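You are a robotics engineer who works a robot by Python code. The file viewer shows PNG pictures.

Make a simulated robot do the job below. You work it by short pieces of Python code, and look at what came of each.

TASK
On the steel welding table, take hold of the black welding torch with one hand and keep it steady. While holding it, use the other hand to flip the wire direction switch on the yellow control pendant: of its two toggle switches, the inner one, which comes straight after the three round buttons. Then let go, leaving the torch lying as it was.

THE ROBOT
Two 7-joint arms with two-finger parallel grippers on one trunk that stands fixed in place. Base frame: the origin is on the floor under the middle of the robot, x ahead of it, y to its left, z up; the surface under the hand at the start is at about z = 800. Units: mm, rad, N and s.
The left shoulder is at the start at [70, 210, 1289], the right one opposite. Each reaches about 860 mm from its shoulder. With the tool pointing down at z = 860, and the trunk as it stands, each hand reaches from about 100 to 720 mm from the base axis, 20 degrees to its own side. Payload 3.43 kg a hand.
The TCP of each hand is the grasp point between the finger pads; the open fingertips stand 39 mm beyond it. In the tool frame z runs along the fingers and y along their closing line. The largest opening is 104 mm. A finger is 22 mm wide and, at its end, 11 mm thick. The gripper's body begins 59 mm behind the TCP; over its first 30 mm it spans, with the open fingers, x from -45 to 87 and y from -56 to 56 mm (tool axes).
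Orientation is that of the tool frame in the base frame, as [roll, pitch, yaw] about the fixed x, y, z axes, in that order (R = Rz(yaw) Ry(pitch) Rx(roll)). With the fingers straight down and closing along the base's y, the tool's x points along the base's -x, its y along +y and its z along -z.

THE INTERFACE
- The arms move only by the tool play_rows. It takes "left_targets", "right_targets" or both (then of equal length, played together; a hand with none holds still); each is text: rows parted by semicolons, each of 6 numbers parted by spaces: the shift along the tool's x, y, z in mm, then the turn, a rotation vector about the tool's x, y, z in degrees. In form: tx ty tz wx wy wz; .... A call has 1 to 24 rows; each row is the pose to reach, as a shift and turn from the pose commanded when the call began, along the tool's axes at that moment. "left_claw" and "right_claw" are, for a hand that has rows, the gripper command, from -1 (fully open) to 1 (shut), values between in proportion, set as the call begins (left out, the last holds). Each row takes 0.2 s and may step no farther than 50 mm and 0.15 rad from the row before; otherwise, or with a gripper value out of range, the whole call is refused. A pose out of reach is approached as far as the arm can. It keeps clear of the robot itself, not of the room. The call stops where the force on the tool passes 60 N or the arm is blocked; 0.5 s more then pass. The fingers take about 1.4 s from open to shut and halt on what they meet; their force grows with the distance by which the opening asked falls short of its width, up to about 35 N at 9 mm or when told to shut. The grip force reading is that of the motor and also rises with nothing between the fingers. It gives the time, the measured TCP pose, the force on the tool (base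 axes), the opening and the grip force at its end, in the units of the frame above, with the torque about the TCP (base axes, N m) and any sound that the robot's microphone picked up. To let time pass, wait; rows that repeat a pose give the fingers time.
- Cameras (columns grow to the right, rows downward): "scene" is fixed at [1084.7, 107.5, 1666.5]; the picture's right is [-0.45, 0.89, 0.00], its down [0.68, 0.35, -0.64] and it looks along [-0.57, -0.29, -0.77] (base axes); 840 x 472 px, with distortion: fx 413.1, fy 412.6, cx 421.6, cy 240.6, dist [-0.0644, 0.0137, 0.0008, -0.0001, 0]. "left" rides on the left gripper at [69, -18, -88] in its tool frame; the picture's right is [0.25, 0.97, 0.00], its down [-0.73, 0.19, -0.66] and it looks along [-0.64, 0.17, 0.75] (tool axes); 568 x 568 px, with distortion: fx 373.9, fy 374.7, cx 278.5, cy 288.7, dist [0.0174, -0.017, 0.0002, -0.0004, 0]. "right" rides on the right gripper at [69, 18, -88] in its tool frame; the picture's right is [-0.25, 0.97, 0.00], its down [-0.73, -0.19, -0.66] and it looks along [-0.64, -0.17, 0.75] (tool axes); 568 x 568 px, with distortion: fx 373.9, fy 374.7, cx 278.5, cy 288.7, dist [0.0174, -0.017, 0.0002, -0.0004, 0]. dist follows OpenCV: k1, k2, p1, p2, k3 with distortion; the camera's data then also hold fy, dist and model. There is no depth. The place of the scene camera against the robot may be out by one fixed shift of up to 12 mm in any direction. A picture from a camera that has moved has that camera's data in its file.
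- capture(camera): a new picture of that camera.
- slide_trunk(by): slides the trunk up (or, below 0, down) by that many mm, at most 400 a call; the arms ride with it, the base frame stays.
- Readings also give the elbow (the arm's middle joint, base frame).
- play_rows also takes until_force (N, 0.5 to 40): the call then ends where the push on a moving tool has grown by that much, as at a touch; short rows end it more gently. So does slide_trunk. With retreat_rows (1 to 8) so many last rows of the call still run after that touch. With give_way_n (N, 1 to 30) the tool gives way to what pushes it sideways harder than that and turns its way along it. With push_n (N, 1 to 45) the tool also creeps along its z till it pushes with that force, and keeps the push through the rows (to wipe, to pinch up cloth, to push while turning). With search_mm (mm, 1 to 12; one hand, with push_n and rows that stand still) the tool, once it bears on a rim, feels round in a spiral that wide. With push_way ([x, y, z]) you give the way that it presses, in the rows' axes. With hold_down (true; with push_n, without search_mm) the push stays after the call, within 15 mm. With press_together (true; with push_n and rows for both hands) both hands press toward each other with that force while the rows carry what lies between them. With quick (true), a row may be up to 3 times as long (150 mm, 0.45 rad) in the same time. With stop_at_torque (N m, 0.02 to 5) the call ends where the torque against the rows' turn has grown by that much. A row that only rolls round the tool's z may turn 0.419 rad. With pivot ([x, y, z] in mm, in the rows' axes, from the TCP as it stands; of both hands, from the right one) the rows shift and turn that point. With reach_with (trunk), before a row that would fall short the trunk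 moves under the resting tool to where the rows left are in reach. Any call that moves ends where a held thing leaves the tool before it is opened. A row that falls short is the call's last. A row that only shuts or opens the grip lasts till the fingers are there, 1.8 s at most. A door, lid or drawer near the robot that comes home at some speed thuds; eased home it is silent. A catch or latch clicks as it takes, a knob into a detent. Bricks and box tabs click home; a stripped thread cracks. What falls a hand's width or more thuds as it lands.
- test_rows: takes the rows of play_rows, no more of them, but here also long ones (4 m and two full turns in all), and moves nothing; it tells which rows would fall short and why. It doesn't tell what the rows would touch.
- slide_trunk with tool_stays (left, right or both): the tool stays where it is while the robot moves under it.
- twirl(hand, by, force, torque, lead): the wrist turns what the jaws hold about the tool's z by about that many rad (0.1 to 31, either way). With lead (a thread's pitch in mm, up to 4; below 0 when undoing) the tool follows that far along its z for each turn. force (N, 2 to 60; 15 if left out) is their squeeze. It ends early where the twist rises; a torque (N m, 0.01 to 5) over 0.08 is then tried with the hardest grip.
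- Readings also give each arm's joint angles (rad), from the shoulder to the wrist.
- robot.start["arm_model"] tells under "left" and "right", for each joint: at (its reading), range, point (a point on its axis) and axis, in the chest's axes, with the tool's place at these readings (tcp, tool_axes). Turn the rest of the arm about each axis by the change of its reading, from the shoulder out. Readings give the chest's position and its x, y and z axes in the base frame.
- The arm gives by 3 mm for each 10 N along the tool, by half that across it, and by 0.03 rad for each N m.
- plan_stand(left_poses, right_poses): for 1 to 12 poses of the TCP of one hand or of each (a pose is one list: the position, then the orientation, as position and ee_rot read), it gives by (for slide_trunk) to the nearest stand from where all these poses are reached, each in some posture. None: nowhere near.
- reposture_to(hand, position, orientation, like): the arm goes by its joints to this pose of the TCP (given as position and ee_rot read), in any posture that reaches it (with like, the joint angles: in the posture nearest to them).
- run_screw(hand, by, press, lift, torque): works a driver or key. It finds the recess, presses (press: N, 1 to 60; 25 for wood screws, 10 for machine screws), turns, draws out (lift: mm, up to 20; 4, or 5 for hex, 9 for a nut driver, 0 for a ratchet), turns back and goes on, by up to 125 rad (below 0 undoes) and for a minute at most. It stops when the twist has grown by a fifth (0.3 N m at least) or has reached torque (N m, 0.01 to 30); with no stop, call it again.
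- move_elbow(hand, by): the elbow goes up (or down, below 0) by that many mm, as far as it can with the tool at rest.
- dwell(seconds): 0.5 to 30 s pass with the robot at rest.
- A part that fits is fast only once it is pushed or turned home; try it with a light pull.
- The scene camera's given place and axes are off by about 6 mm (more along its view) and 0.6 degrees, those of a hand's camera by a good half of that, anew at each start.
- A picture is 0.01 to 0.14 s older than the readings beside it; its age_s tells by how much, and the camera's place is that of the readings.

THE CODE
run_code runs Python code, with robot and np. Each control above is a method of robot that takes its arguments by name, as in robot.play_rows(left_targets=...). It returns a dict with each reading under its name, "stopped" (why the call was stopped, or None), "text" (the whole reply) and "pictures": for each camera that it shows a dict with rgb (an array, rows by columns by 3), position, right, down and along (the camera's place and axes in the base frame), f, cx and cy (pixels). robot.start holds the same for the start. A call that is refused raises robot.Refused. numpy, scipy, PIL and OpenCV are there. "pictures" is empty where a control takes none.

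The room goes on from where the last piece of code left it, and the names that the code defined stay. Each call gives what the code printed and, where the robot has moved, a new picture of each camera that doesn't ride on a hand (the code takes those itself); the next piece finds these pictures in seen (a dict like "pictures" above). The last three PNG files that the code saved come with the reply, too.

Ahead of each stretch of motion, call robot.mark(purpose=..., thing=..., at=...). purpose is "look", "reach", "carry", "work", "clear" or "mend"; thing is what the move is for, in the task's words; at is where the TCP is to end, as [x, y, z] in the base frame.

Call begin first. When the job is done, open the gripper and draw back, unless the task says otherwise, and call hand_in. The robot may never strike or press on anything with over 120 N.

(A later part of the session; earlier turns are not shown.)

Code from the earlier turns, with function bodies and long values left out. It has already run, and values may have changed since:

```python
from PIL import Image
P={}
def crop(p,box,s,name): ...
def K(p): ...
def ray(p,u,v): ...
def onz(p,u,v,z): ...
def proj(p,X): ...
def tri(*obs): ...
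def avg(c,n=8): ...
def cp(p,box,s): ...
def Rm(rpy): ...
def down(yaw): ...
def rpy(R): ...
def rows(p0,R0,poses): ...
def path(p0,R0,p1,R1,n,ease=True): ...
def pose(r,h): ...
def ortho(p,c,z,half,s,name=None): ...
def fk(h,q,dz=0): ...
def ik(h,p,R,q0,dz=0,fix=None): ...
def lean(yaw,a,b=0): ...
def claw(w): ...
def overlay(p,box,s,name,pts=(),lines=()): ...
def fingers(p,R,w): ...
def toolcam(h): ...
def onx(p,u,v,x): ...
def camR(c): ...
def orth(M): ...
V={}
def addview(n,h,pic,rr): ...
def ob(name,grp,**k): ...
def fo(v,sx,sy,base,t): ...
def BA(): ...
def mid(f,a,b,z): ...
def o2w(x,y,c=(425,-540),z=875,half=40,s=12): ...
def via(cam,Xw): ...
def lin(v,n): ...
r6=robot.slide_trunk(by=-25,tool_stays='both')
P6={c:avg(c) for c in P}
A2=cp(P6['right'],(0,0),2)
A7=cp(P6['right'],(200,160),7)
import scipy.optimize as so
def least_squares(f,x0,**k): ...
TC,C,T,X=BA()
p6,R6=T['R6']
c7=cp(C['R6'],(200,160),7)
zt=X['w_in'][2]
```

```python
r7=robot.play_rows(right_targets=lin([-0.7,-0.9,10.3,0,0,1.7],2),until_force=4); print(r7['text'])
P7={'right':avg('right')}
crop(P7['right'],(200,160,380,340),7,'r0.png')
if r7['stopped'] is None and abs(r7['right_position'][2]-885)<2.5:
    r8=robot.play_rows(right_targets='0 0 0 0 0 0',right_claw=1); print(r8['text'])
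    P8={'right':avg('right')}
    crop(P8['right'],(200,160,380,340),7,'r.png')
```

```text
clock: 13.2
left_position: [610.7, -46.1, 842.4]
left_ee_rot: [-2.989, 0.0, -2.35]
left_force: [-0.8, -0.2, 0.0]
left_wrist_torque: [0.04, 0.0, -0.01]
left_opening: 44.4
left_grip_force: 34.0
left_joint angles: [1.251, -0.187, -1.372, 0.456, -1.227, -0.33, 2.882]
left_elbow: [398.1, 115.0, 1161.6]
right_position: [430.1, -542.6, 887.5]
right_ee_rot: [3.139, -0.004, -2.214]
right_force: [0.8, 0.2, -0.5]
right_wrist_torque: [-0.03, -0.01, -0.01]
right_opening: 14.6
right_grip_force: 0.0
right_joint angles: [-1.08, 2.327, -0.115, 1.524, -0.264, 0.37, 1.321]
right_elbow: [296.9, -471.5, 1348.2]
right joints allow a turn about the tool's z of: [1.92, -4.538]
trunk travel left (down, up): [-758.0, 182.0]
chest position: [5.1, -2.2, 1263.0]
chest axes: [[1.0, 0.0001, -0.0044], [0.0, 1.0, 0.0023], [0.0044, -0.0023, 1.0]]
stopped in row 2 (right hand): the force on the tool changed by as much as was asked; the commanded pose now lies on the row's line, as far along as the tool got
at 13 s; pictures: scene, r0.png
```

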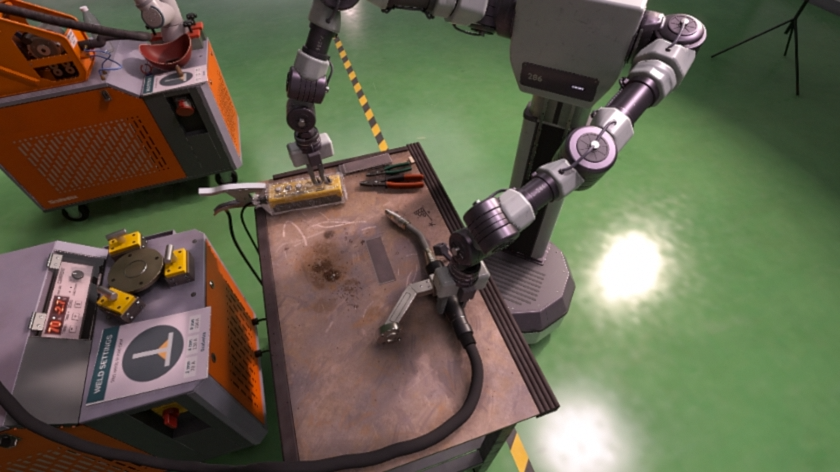

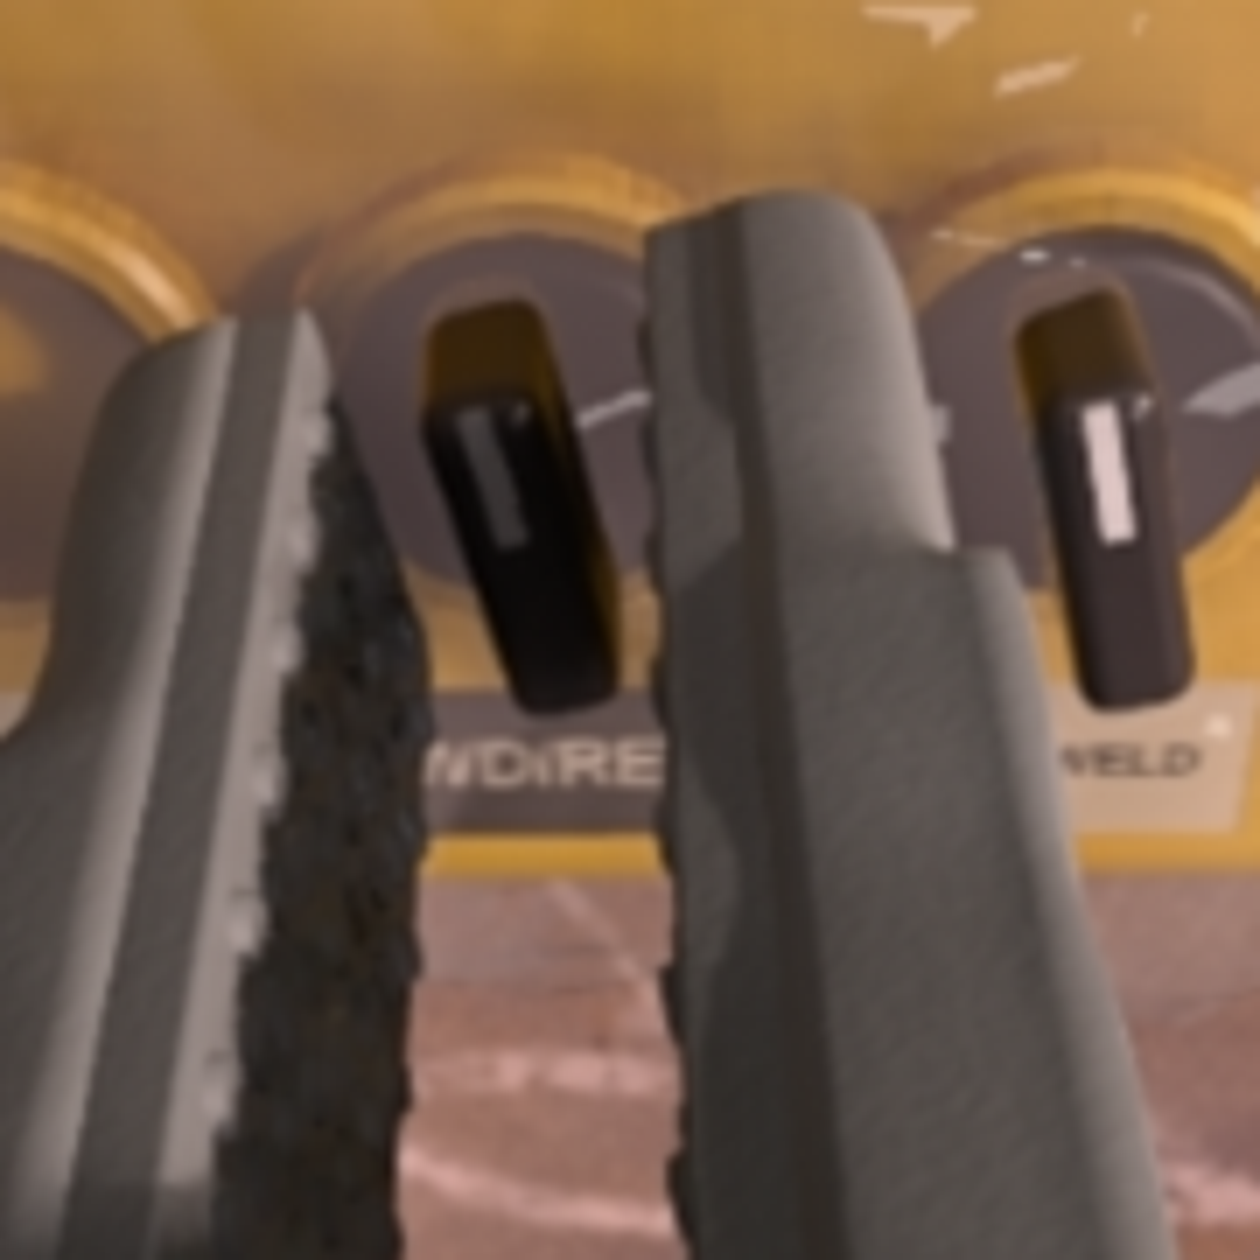

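```python
t7=cp(TC['right'],(200,160),7)
for z in (14,15.5,17):
    a1,a2=onz(*t7(494,477),z),onz(*t7(1109,470),z); print(z,a1.round(1),a2.round(1),np.linalg.norm(a1-a2),np.linalg.norm(X['w_in']-X['w_out']))
cen=(onz(*t7(472,400),15.5)+onz(*t7(568,708),15.5))/2; print(cen)
if abs(cen[1])<1.5:
    robot.mark(purpose='reach',thing='wire direction switch',at=[430,-542,887])
    r8=robot.play_rows(right_targets='0 0 0 0 0 0',right_claw=1); print(r8['text'])
    P8={'right':avg('right')}
    crop(P8['right'],(200,160,380,340),7,'r0.png');crop(P8['right'],(0,0,568,568),2,'r.png')
```

```text
14 [ 4.5 -0.6 14. ] [-2.1 26.6 14. ] 28.011044384271006 28.2965877452362
15.5 [ 3.6 -0.9 15.5] [-3.1 26.7 15.5] 28.418871824027736 28.2965877452362
17 [ 2.7 -1.2 17. ] [-4.1 26.8 17. ] 28.826699263784462 28.2965877452362
[-1.20573034 -0.83665359 15.5       ]
clock: 13.9
left_position: [610.7, -46.1, 842.4]
left_ee_rot: [-2.989, 0.0, -2.35]
left_force: [-2.0, 0.3, -0.1]
left_mean force: [-1.41, 0.97, 0.22]
left_wrist_torque: [-0.01, 0.01, 0.0]
left_opening: 44.4
left_grip_force: 34.5
left_joint angles: [1.251, -0.187, -1.372, 0.454, -1.227, -0.328, 2.882]
left_elbow: [398.1, 115.0, 1161.6]
right_position: [430.2, -543.4, 887.4]
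right_ee_rot: [3.138, -0.004, -2.214]
right_force: [1.2, 0.1, 0.6]
right_mean force: [-0.23, -0.16, 0.11]
right_wrist_torque: [-0.02, 0.01, 0.0]
right_opening: 6.2
right_grip_force: 34.6
right_joint angles: [-1.086, 2.327, -0.112, 1.518, -0.264, 0.374, 1.321]
right_elbow: [298.0, -467.3, 1349.2]
right joints allow a turn about the tool's z of: [1.92, -4.538]
trunk travel left (down, up): [-758.0, 182.0]
chest position: [5.0, -2.3, 1263.0]
chest axes: [[1.0, 0.0, -0.0043], [0.0, 1.0, 0.0024], [0.0043, -0.0024, 1.0]]
at 14 s; pictures: scene, r0.png, r.png
```

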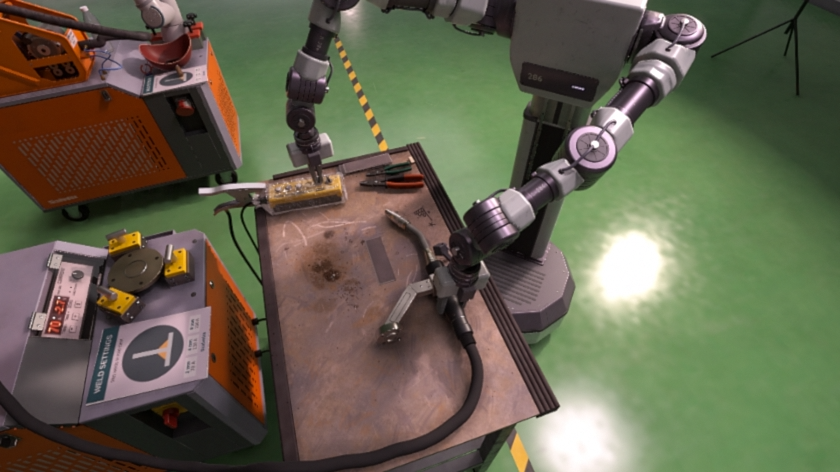

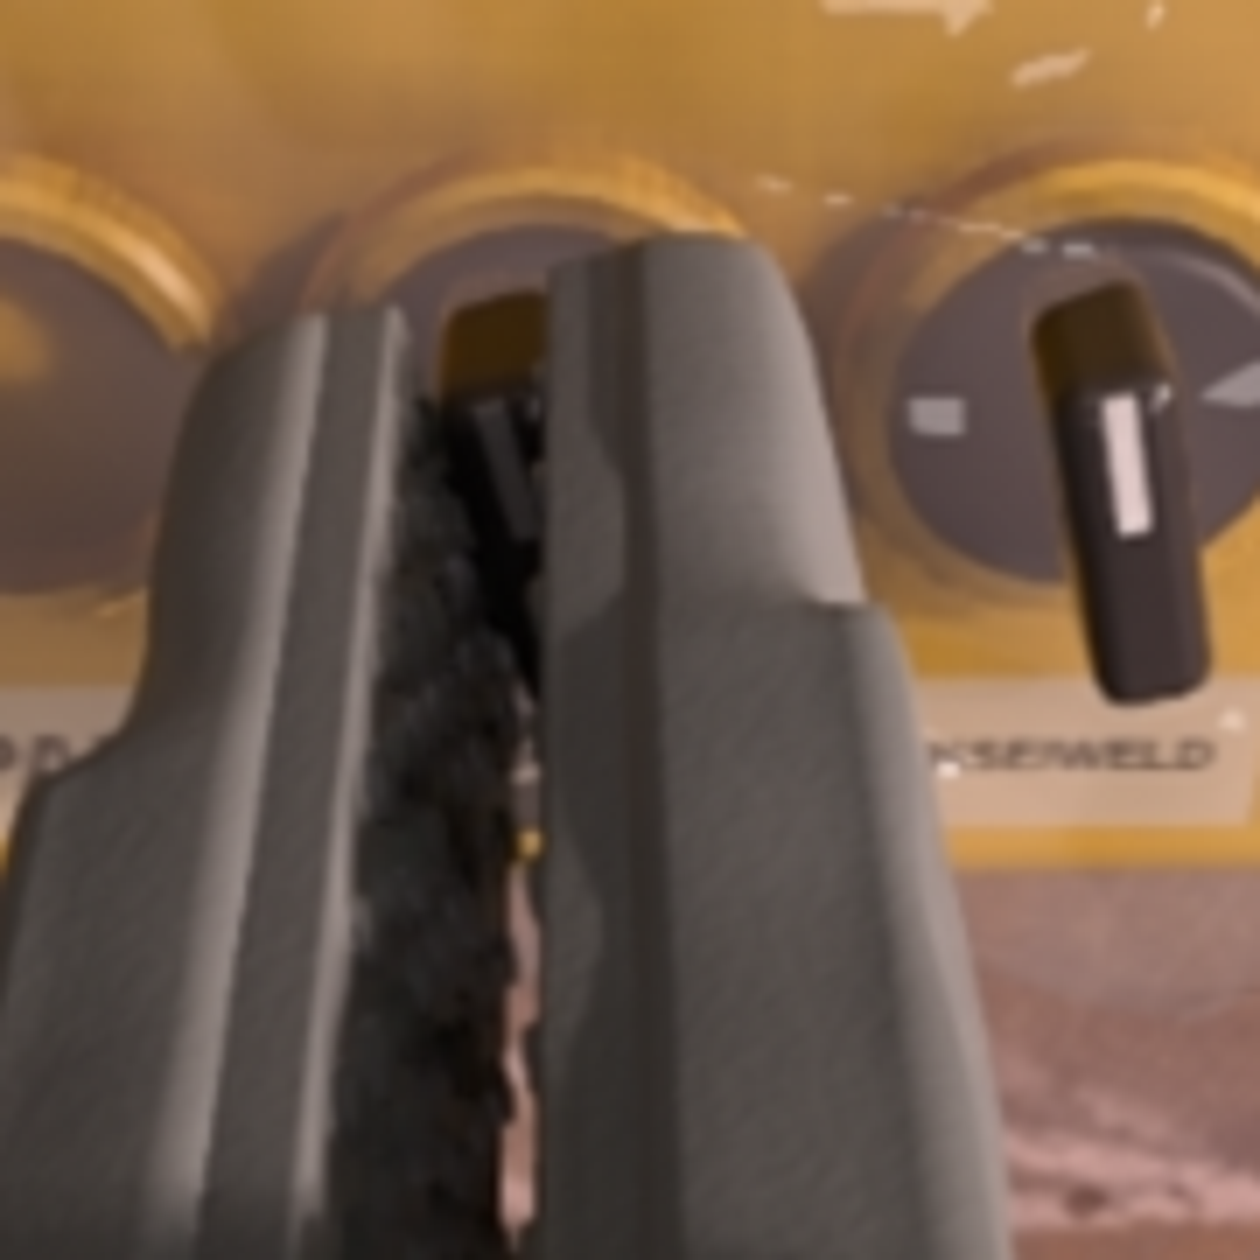

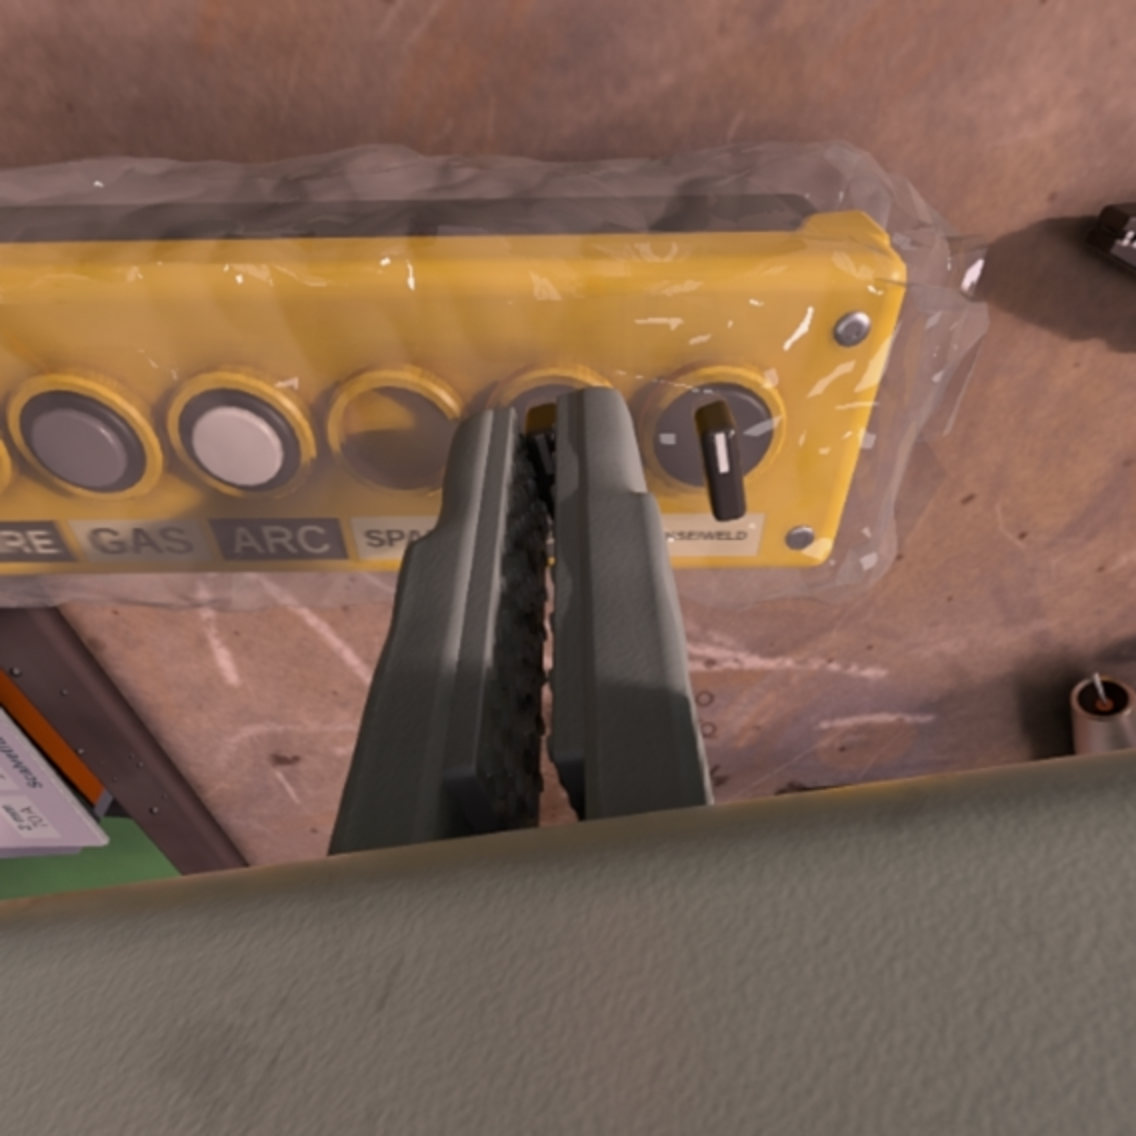

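```python
robot.mark(purpose='work',thing='wire direction switch',at=[430,-543,887])
r9=robot.play_rows(right_targets=lin([0,0,0,0,0,28],8),stop_at_torque=0.2); print(r9['text'])
P9={c:avg(c) for c in ('right','scene')}
crop(P9['right'],(0,0,568,568),2,'r.png')
def cal(pic,rr,h='right'):
    tc=toolcam(h); Rt=orth(camR(pic)@camR(tc).T); pt=pic['position']-Rt@tc['position']; p,R=pose(rr,h); p=(p+pt)/2; R=orth(R+Rt)
    c=dict(pic); c['position']=p+R@TC[h]['position']; c['right'],c['down'],c['along']=(R@camR(TC[h])).T; return c
Image.fromarray(np.hstack([ortho(cal(P8['right'],r8),(440,-550),855,90,4),ortho(cal(P9['right'],r9),(440,-550),855,90,4)])).save('o.png')
```

```text
clock: 16.0
left_position: [610.7, -46.0, 842.4]
left_ee_rot: [-2.989, -0.002, -2.35]
left_force: [-1.4, 0.8, -0.7]
left_wrist_torque: [-0.02, -0.01, -0.05]
left_opening: 44.4
left_grip_force: 34.8
left_joint angles: [1.251, -0.187, -1.37, 0.454, -1.227, -0.328, 2.882]
left_elbow: [398.1, 115.0, 1161.6]
right_position: [430.3, -543.3, 887.4]
right_ee_rot: [3.142, -0.006, -2.695]
right_force: [1.5, 0.3, 0.6]
right_wrist_torque: [0.01, -0.06, -0.03]
right_opening: 6.2
right_grip_force: 34.2
right_joint angles: [-1.082, 2.258, 0.0, 1.51, -0.401, 0.356, 1.728]
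right_elbow: [282.6, -482.0, 1341.3]
right joints allow a turn about the tool's z of: [1.396, -5.061]
trunk travel left (down, up): [-758.0, 182.0]
chest position: [5.2, -2.3, 1263.0]
chest axes: [[1.0, 0.0002, -0.0044], [-0.0002, 1.0, 0.0024], [0.0044, -0.0024, 1.0]]
at 16 s; pictures: scene, r.png, o.png
```

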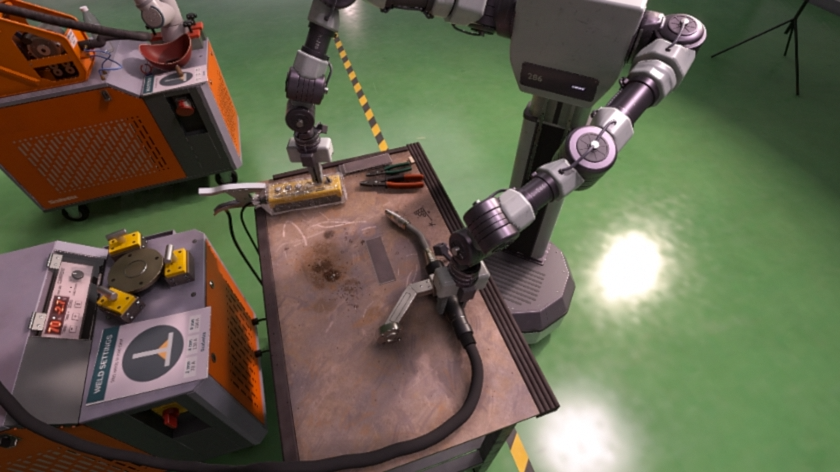

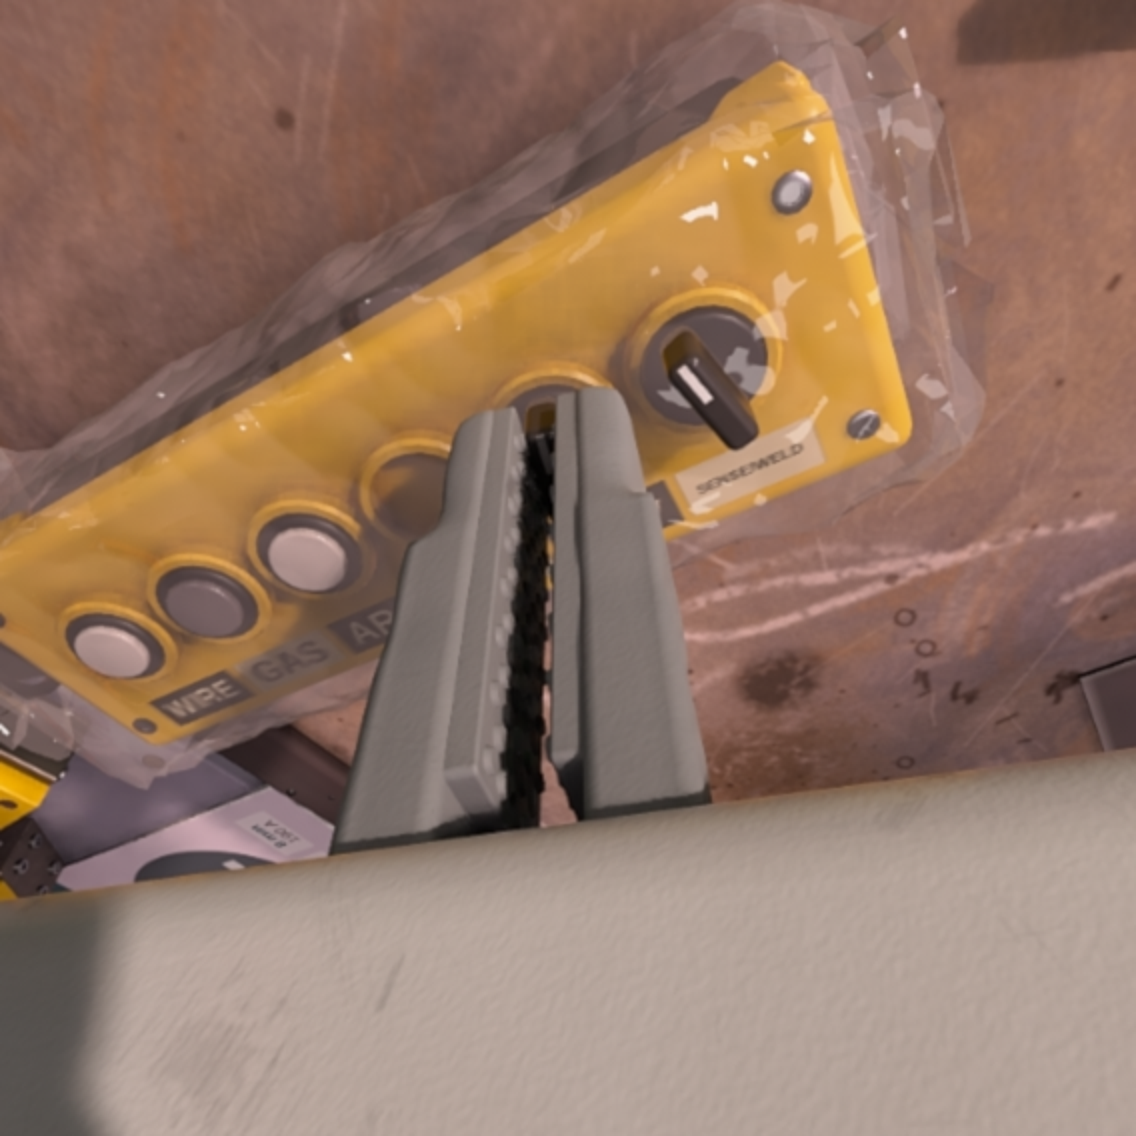

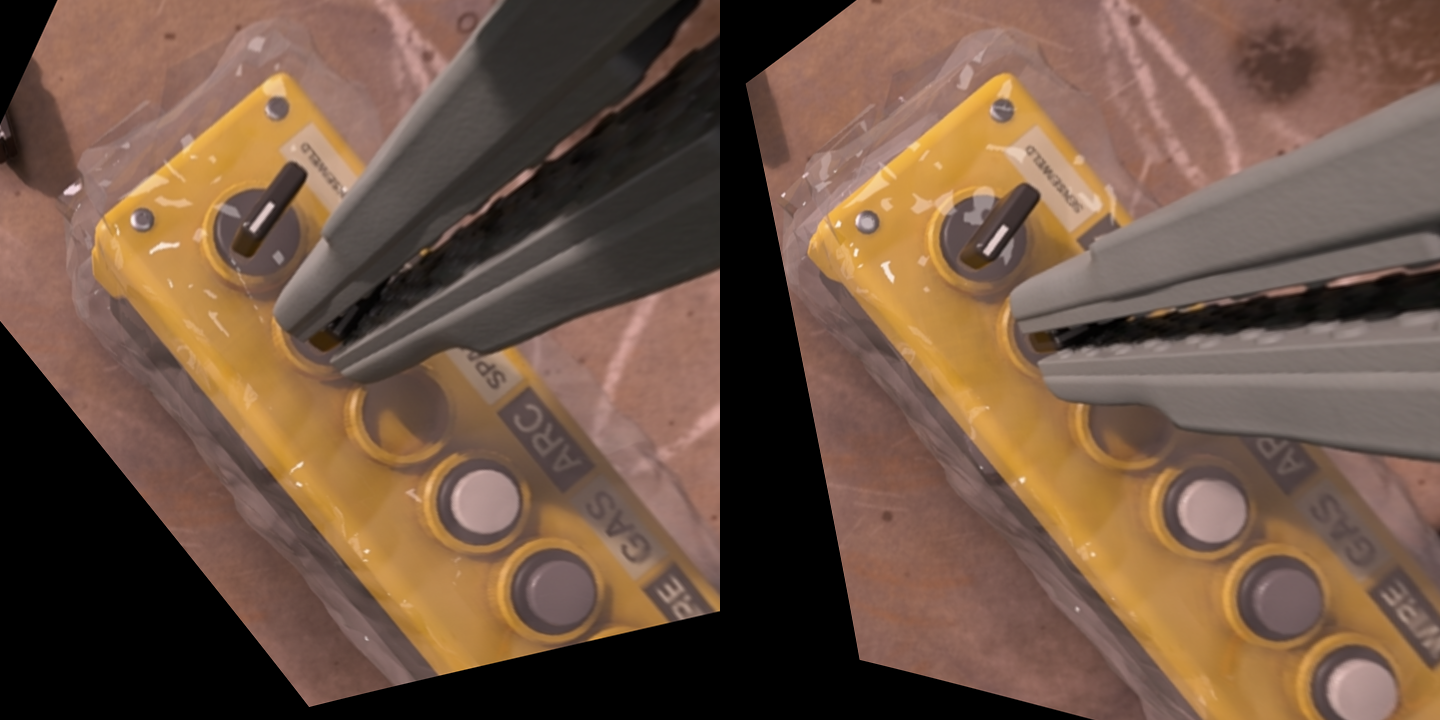

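```python
r10=robot.play_rows(right_targets=lin([0,0,0,0,0,12],8),stop_at_torque=0.08); print(r10['text'])
P10={c:avg(c) for c in ('right','scene')}
crop(P10['right'],(0,0,568,568),2,'r.png')
Image.fromarray(np.hstack([ortho(cal(P9['right'],r9),(440,-550),855,90,4),ortho(cal(P10['right'],r10),(440,-550),855,90,4)])).save('o.png')
```

```text
clock: 17.8
left_position: [610.7, -46.1, 842.4]
left_ee_rot: [-2.989, -0.002, -2.35]
left_force: [1.3, -0.9, -0.2]
left_wrist_torque: [-0.03, -0.13, 0.0]
left_opening: 44.4
left_grip_force: 34.0
left_joint angles: [1.251, -0.188, -1.372, 0.449, -1.225, -0.326, 2.878]
left_elbow: [398.1, 115.0, 1161.6]
right_position: [429.9, -543.3, 887.5]
right_ee_rot: [-3.139, -0.005, -2.907]
right_force: [-1.4, 0.5, 1.0]
right_wrist_torque: [-0.08, 0.22, -0.02]
right_opening: 6.2
right_grip_force: 34.1
right_joint angles: [-1.084, 2.231, 0.049, 1.506, -0.456, 0.344, 1.906]
right_elbow: [275.6, -489.1, 1339.6]
right joints allow a turn about the tool's z of: [1.222, -5.236]
trunk travel left (down, up): [-758.0, 182.0]
chest position: [4.9, -2.2, 1263.0]
chest axes: [[1.0, 0.0001, -0.0042], [-0.0001, 1.0, 0.0023], [0.0042, -0.0023, 1.0]]
at 18 s; pictures: scene, r.png, o.png
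```

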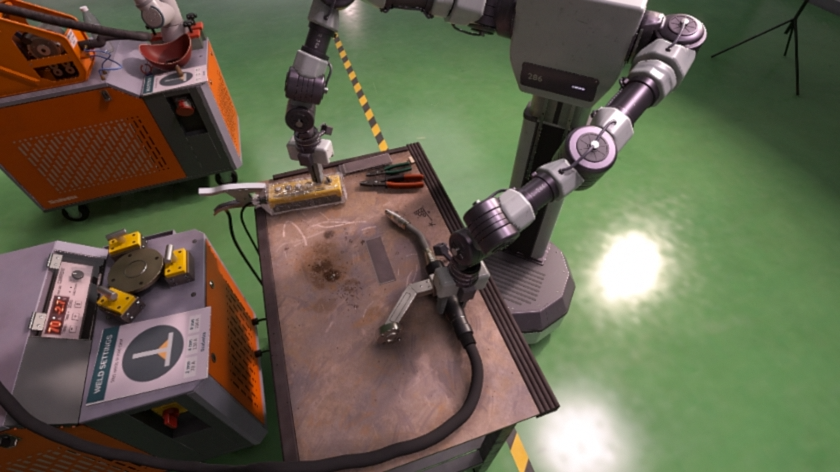

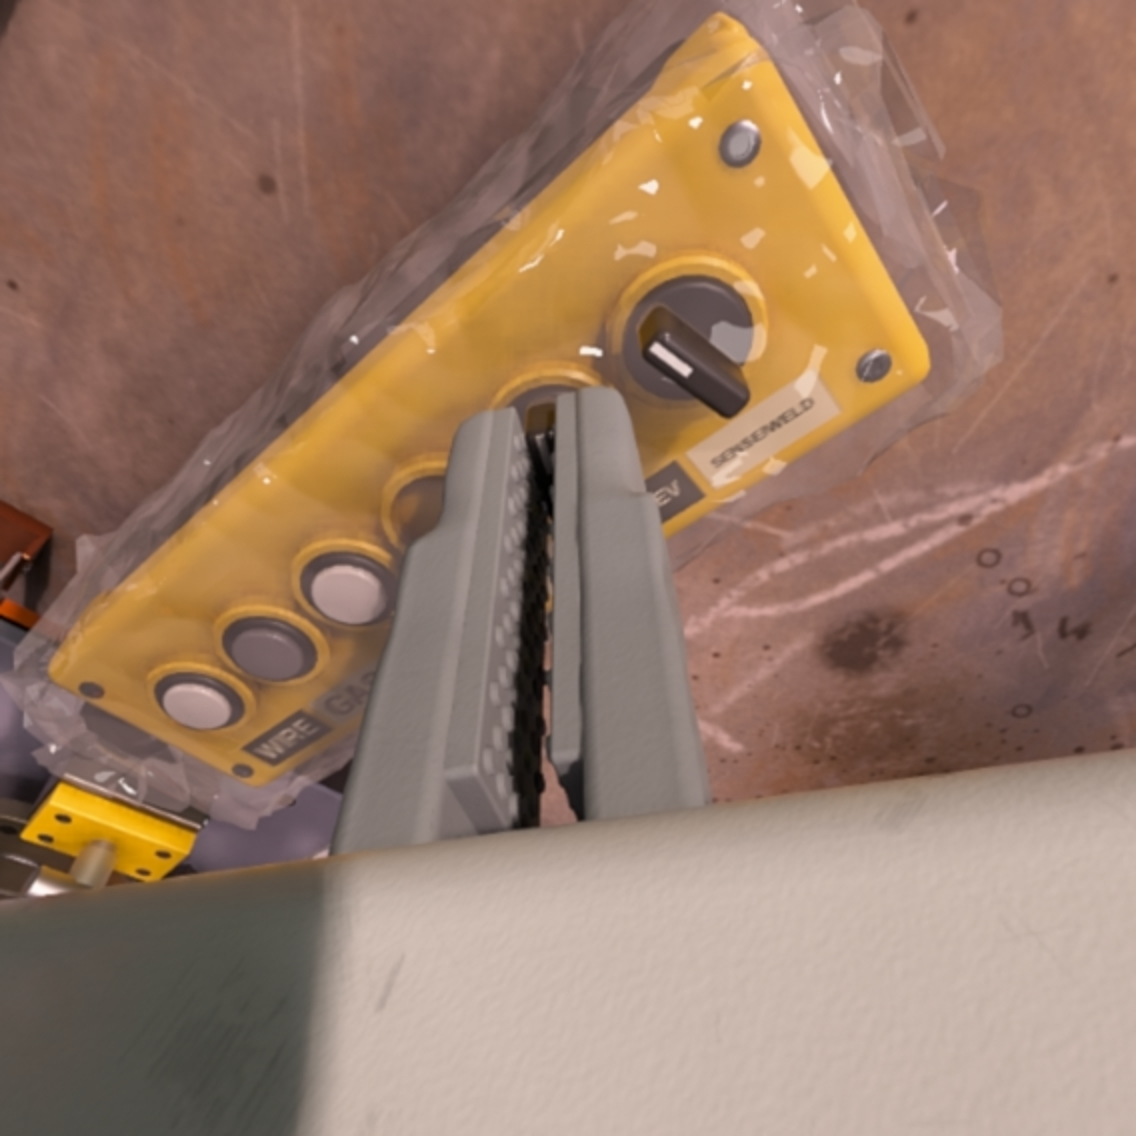

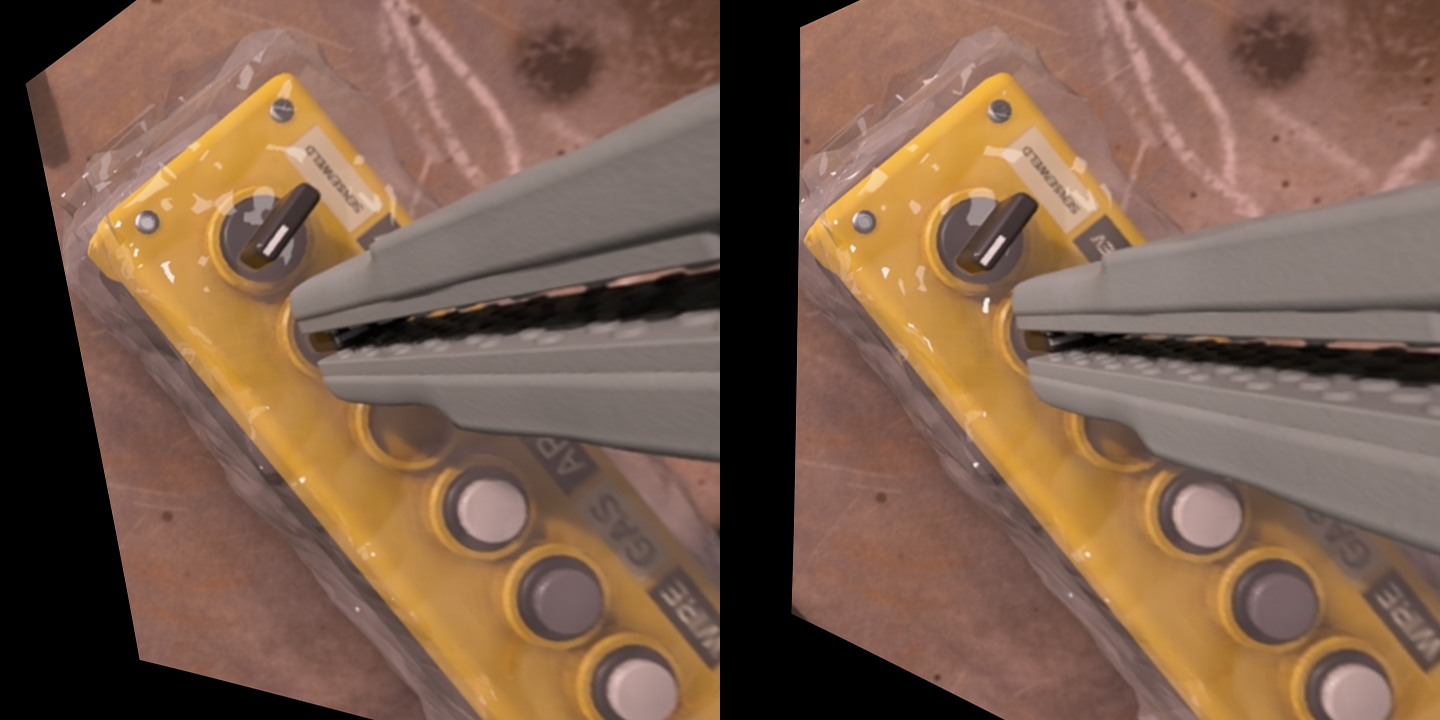

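```python
r11=robot.play_rows(right_targets=lin([0,0,0,0,0,26],13),stop_at_torque=0.08); print(r11['text'])
P11={c:avg(c) for c in ('right','scene')}
crop(P11['right'],(0,0,568,568),2,'r.png')
Image.fromarray(np.hstack([ortho(cal(P10['right'],r10),(440,-550),855,90,4),ortho(cal(P11['right'],r11),(440,-550),855,90,4)])).save('o.png')
```

```text
clock: 20.5
left_position: [610.7, -46.0, 842.4]
left_ee_rot: [-2.989, -0.002, -2.35]
left_force: [-1.4, 1.3, -0.1]
left_wrist_torque: [0.03, 0.05, -0.01]
left_opening: 44.4
left_grip_force: 34.4
left_joint angles: [1.251, -0.187, -1.37, 0.452, -1.227, -0.328, 2.88]
left_elbow: [398.1, 115.0, 1161.6]
right_position: [430.7, -543.0, 887.4]
right_ee_rot: [-3.138, -0.003, 3.026]
right_force: [0.9, -0.5, 1.9]
right_wrist_torque: [0.03, 0.04, 0.0]
right_opening: 6.2
right_grip_force: 34.6
right_joint angles: [-1.093, 2.203, 0.105, 1.501, -0.515, 0.33, 2.227]
right_elbow: [275.0, -494.8, 1335.7]
right joints allow a turn about the tool's z of: [0.873, -5.585]
trunk travel left (down, up): [-758.0, 182.0]
chest position: [5.1, -2.5, 1263.1]
chest axes: [[1.0, 0.0001, -0.0043], [-0.0001, 1.0, 0.0025], [0.0043, -0.0025, 1.0]]
heard: click
stopped in row 12 (right hand): the torque grew by the amount asked; the commanded pose is now the measured one
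at 21 s; pictures: scene, r.png, o.png
```

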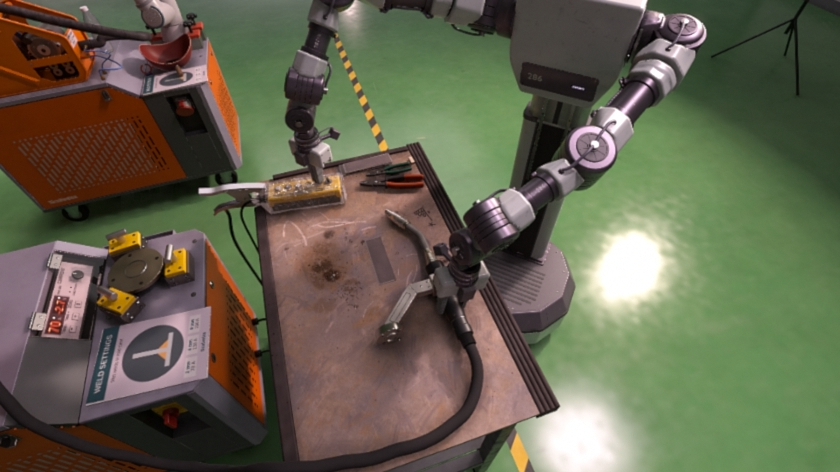

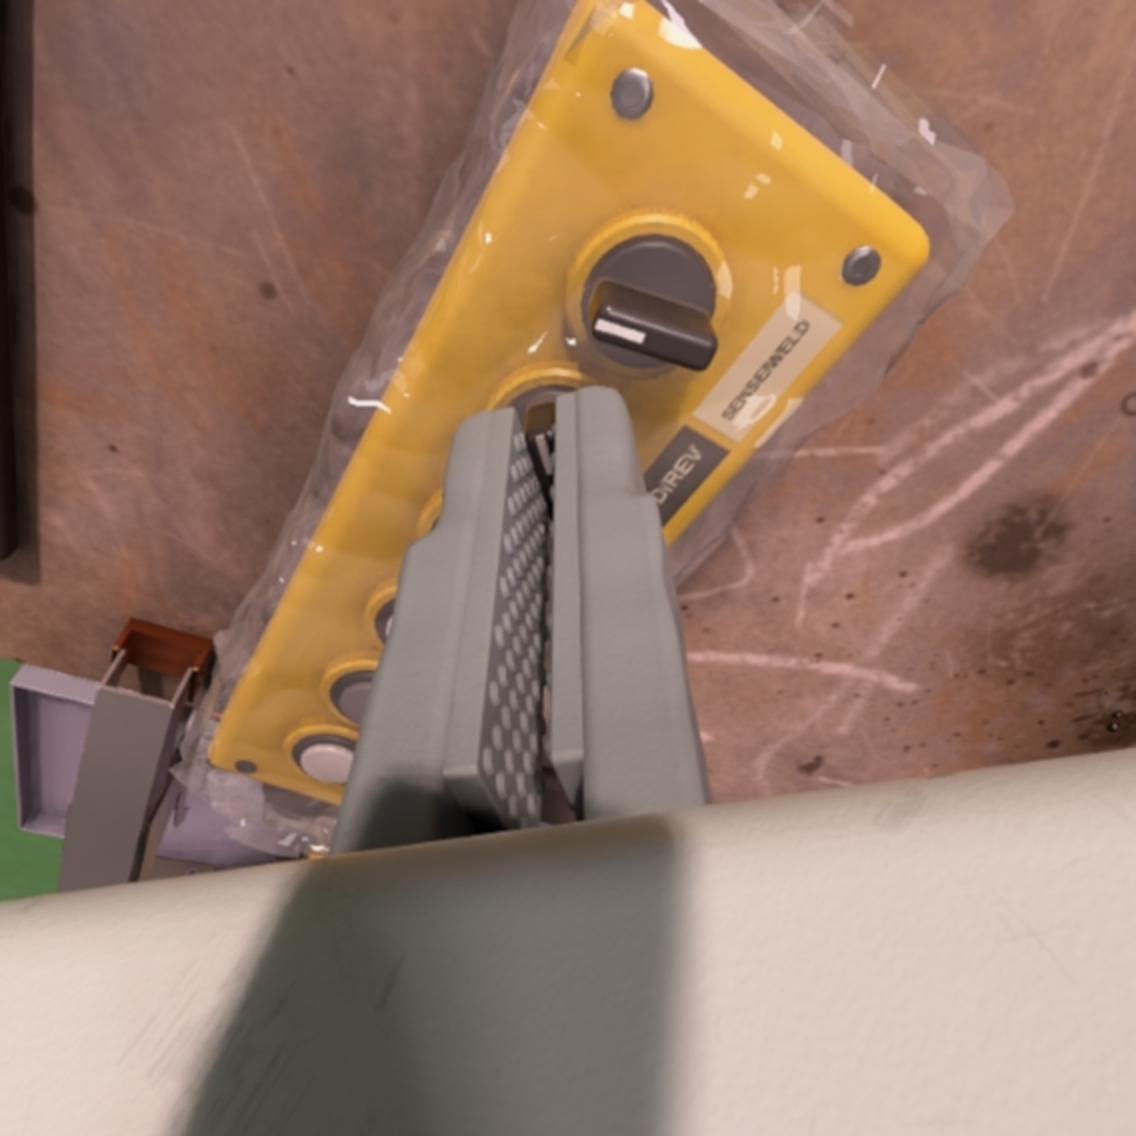

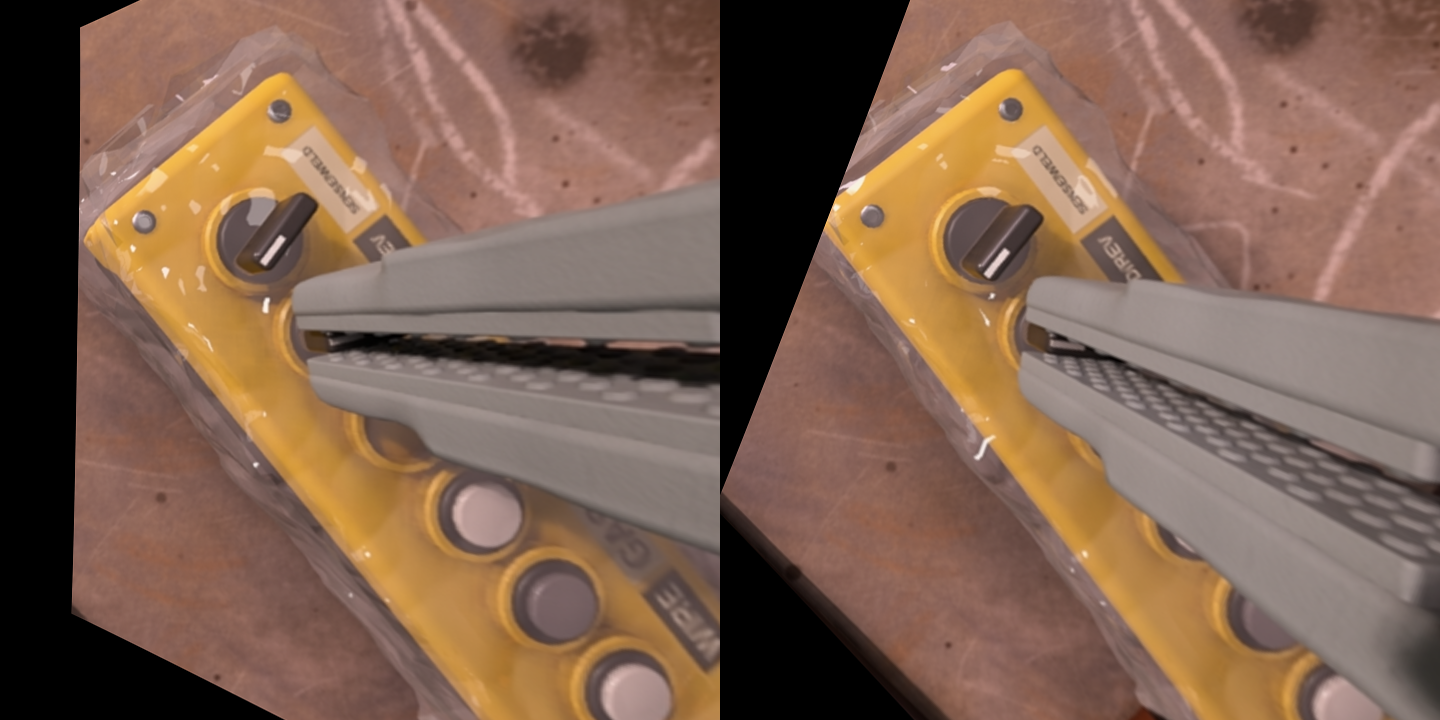

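```python
rw='0 0 0 0 0 0; 0 0 -4 0 0 0; 0 0 -15 0 0 0; 0 0 -35 0 0 0; 0 0 -62 0 0 0; 0 0 -88 0 0 0; 0 0 -105 0 0 0; 0 0 -112 0 0 0'
t=robot.test_rows(right_targets=rw)['text'];print(t)
if t.startswith('every'):
    robot.mark(purpose='clear',thing='wire direction switch',at=[431,-543,999])
    r12=robot.play_rows(right_targets=rw,right_claw=claw(14)); print(r12['text'])
    P12={c:avg(c) for c in ('right','scene')}
    crop(P12['right'],(0,0,568,568),2,'r.png')
    Image.fromarray(np.hstack([ortho(C['R1'],(440,-550),872,90,4),ortho(cal(P12['right'],r12),(440,-550),872,90,4)])).save('o.png')
    p0,R0=pose(r12,'left')
    for yw,a_ in ((45,9),(30,8),(25,6),(20,5),(15,5)):
        m=p0-R0[:,2]*45; e=p0-R0[:,2]*130
        pp=[(p0,R0)]+path(p0,R0,m,R0,3,ease=False)+path(m,R0,e,lean(yw,a_),5,ease=False)
        print(yw,a_,robot.test_rows(left_targets=rows(p0,R0,pp))['text'][:160])
```

```text
every row is in reach
clock: 22.8
left_position: [610.7, -46.1, 842.4]
left_ee_rot: [-2.989, -0.002, -2.35]
left_force: [-1.5, 1.4, -0.4]
left_wrist_torque: [-0.01, -0.08, 0.01]
left_opening: 44.4
left_grip_force: 34.4
left_joint angles: [1.251, -0.188, -1.37, 0.452, -1.225, -0.328, 2.88]
left_elbow: [398.1, 115.0, 1161.6]
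right_position: [431.5, -541.6, 998.2]
right_ee_rot: [-3.14, -0.003, 3.026]
right_force: [0.8, -0.1, 0.1]
right_wrist_torque: [0.0, -0.05, 0.02]
right_opening: 14.1
right_grip_force: 0.0
right_joint angles: [-0.714, 2.227, -0.009, 1.609, -0.723, 0.447, 2.18]
right_elbow: [234.8, -489.8, 1406.4]
right joints allow a turn about the tool's z of: [0.873, -5.411]
trunk travel left (down, up): [-758.0, 182.0]
chest position: [5.0, -2.4, 1263.1]
chest axes: [[1.0, 0.0, -0.0042], [0.0, 1.0, 0.0024], [0.0042, -0.0024, 1.0]]
45 9 left hand would fall short: row 6, 7, 8, 9 (row 6: joint 5, 7 at its end (1 is at the shoulder); short by 10.0 mm and 0.0 rad; another posture of the arm reache
30 8 every row is in reach
25 6 every row is in reach
20 5 every row is in reach
15 5 every row is in reach
at 23 s; pictures: scene, r.png, o.png
```

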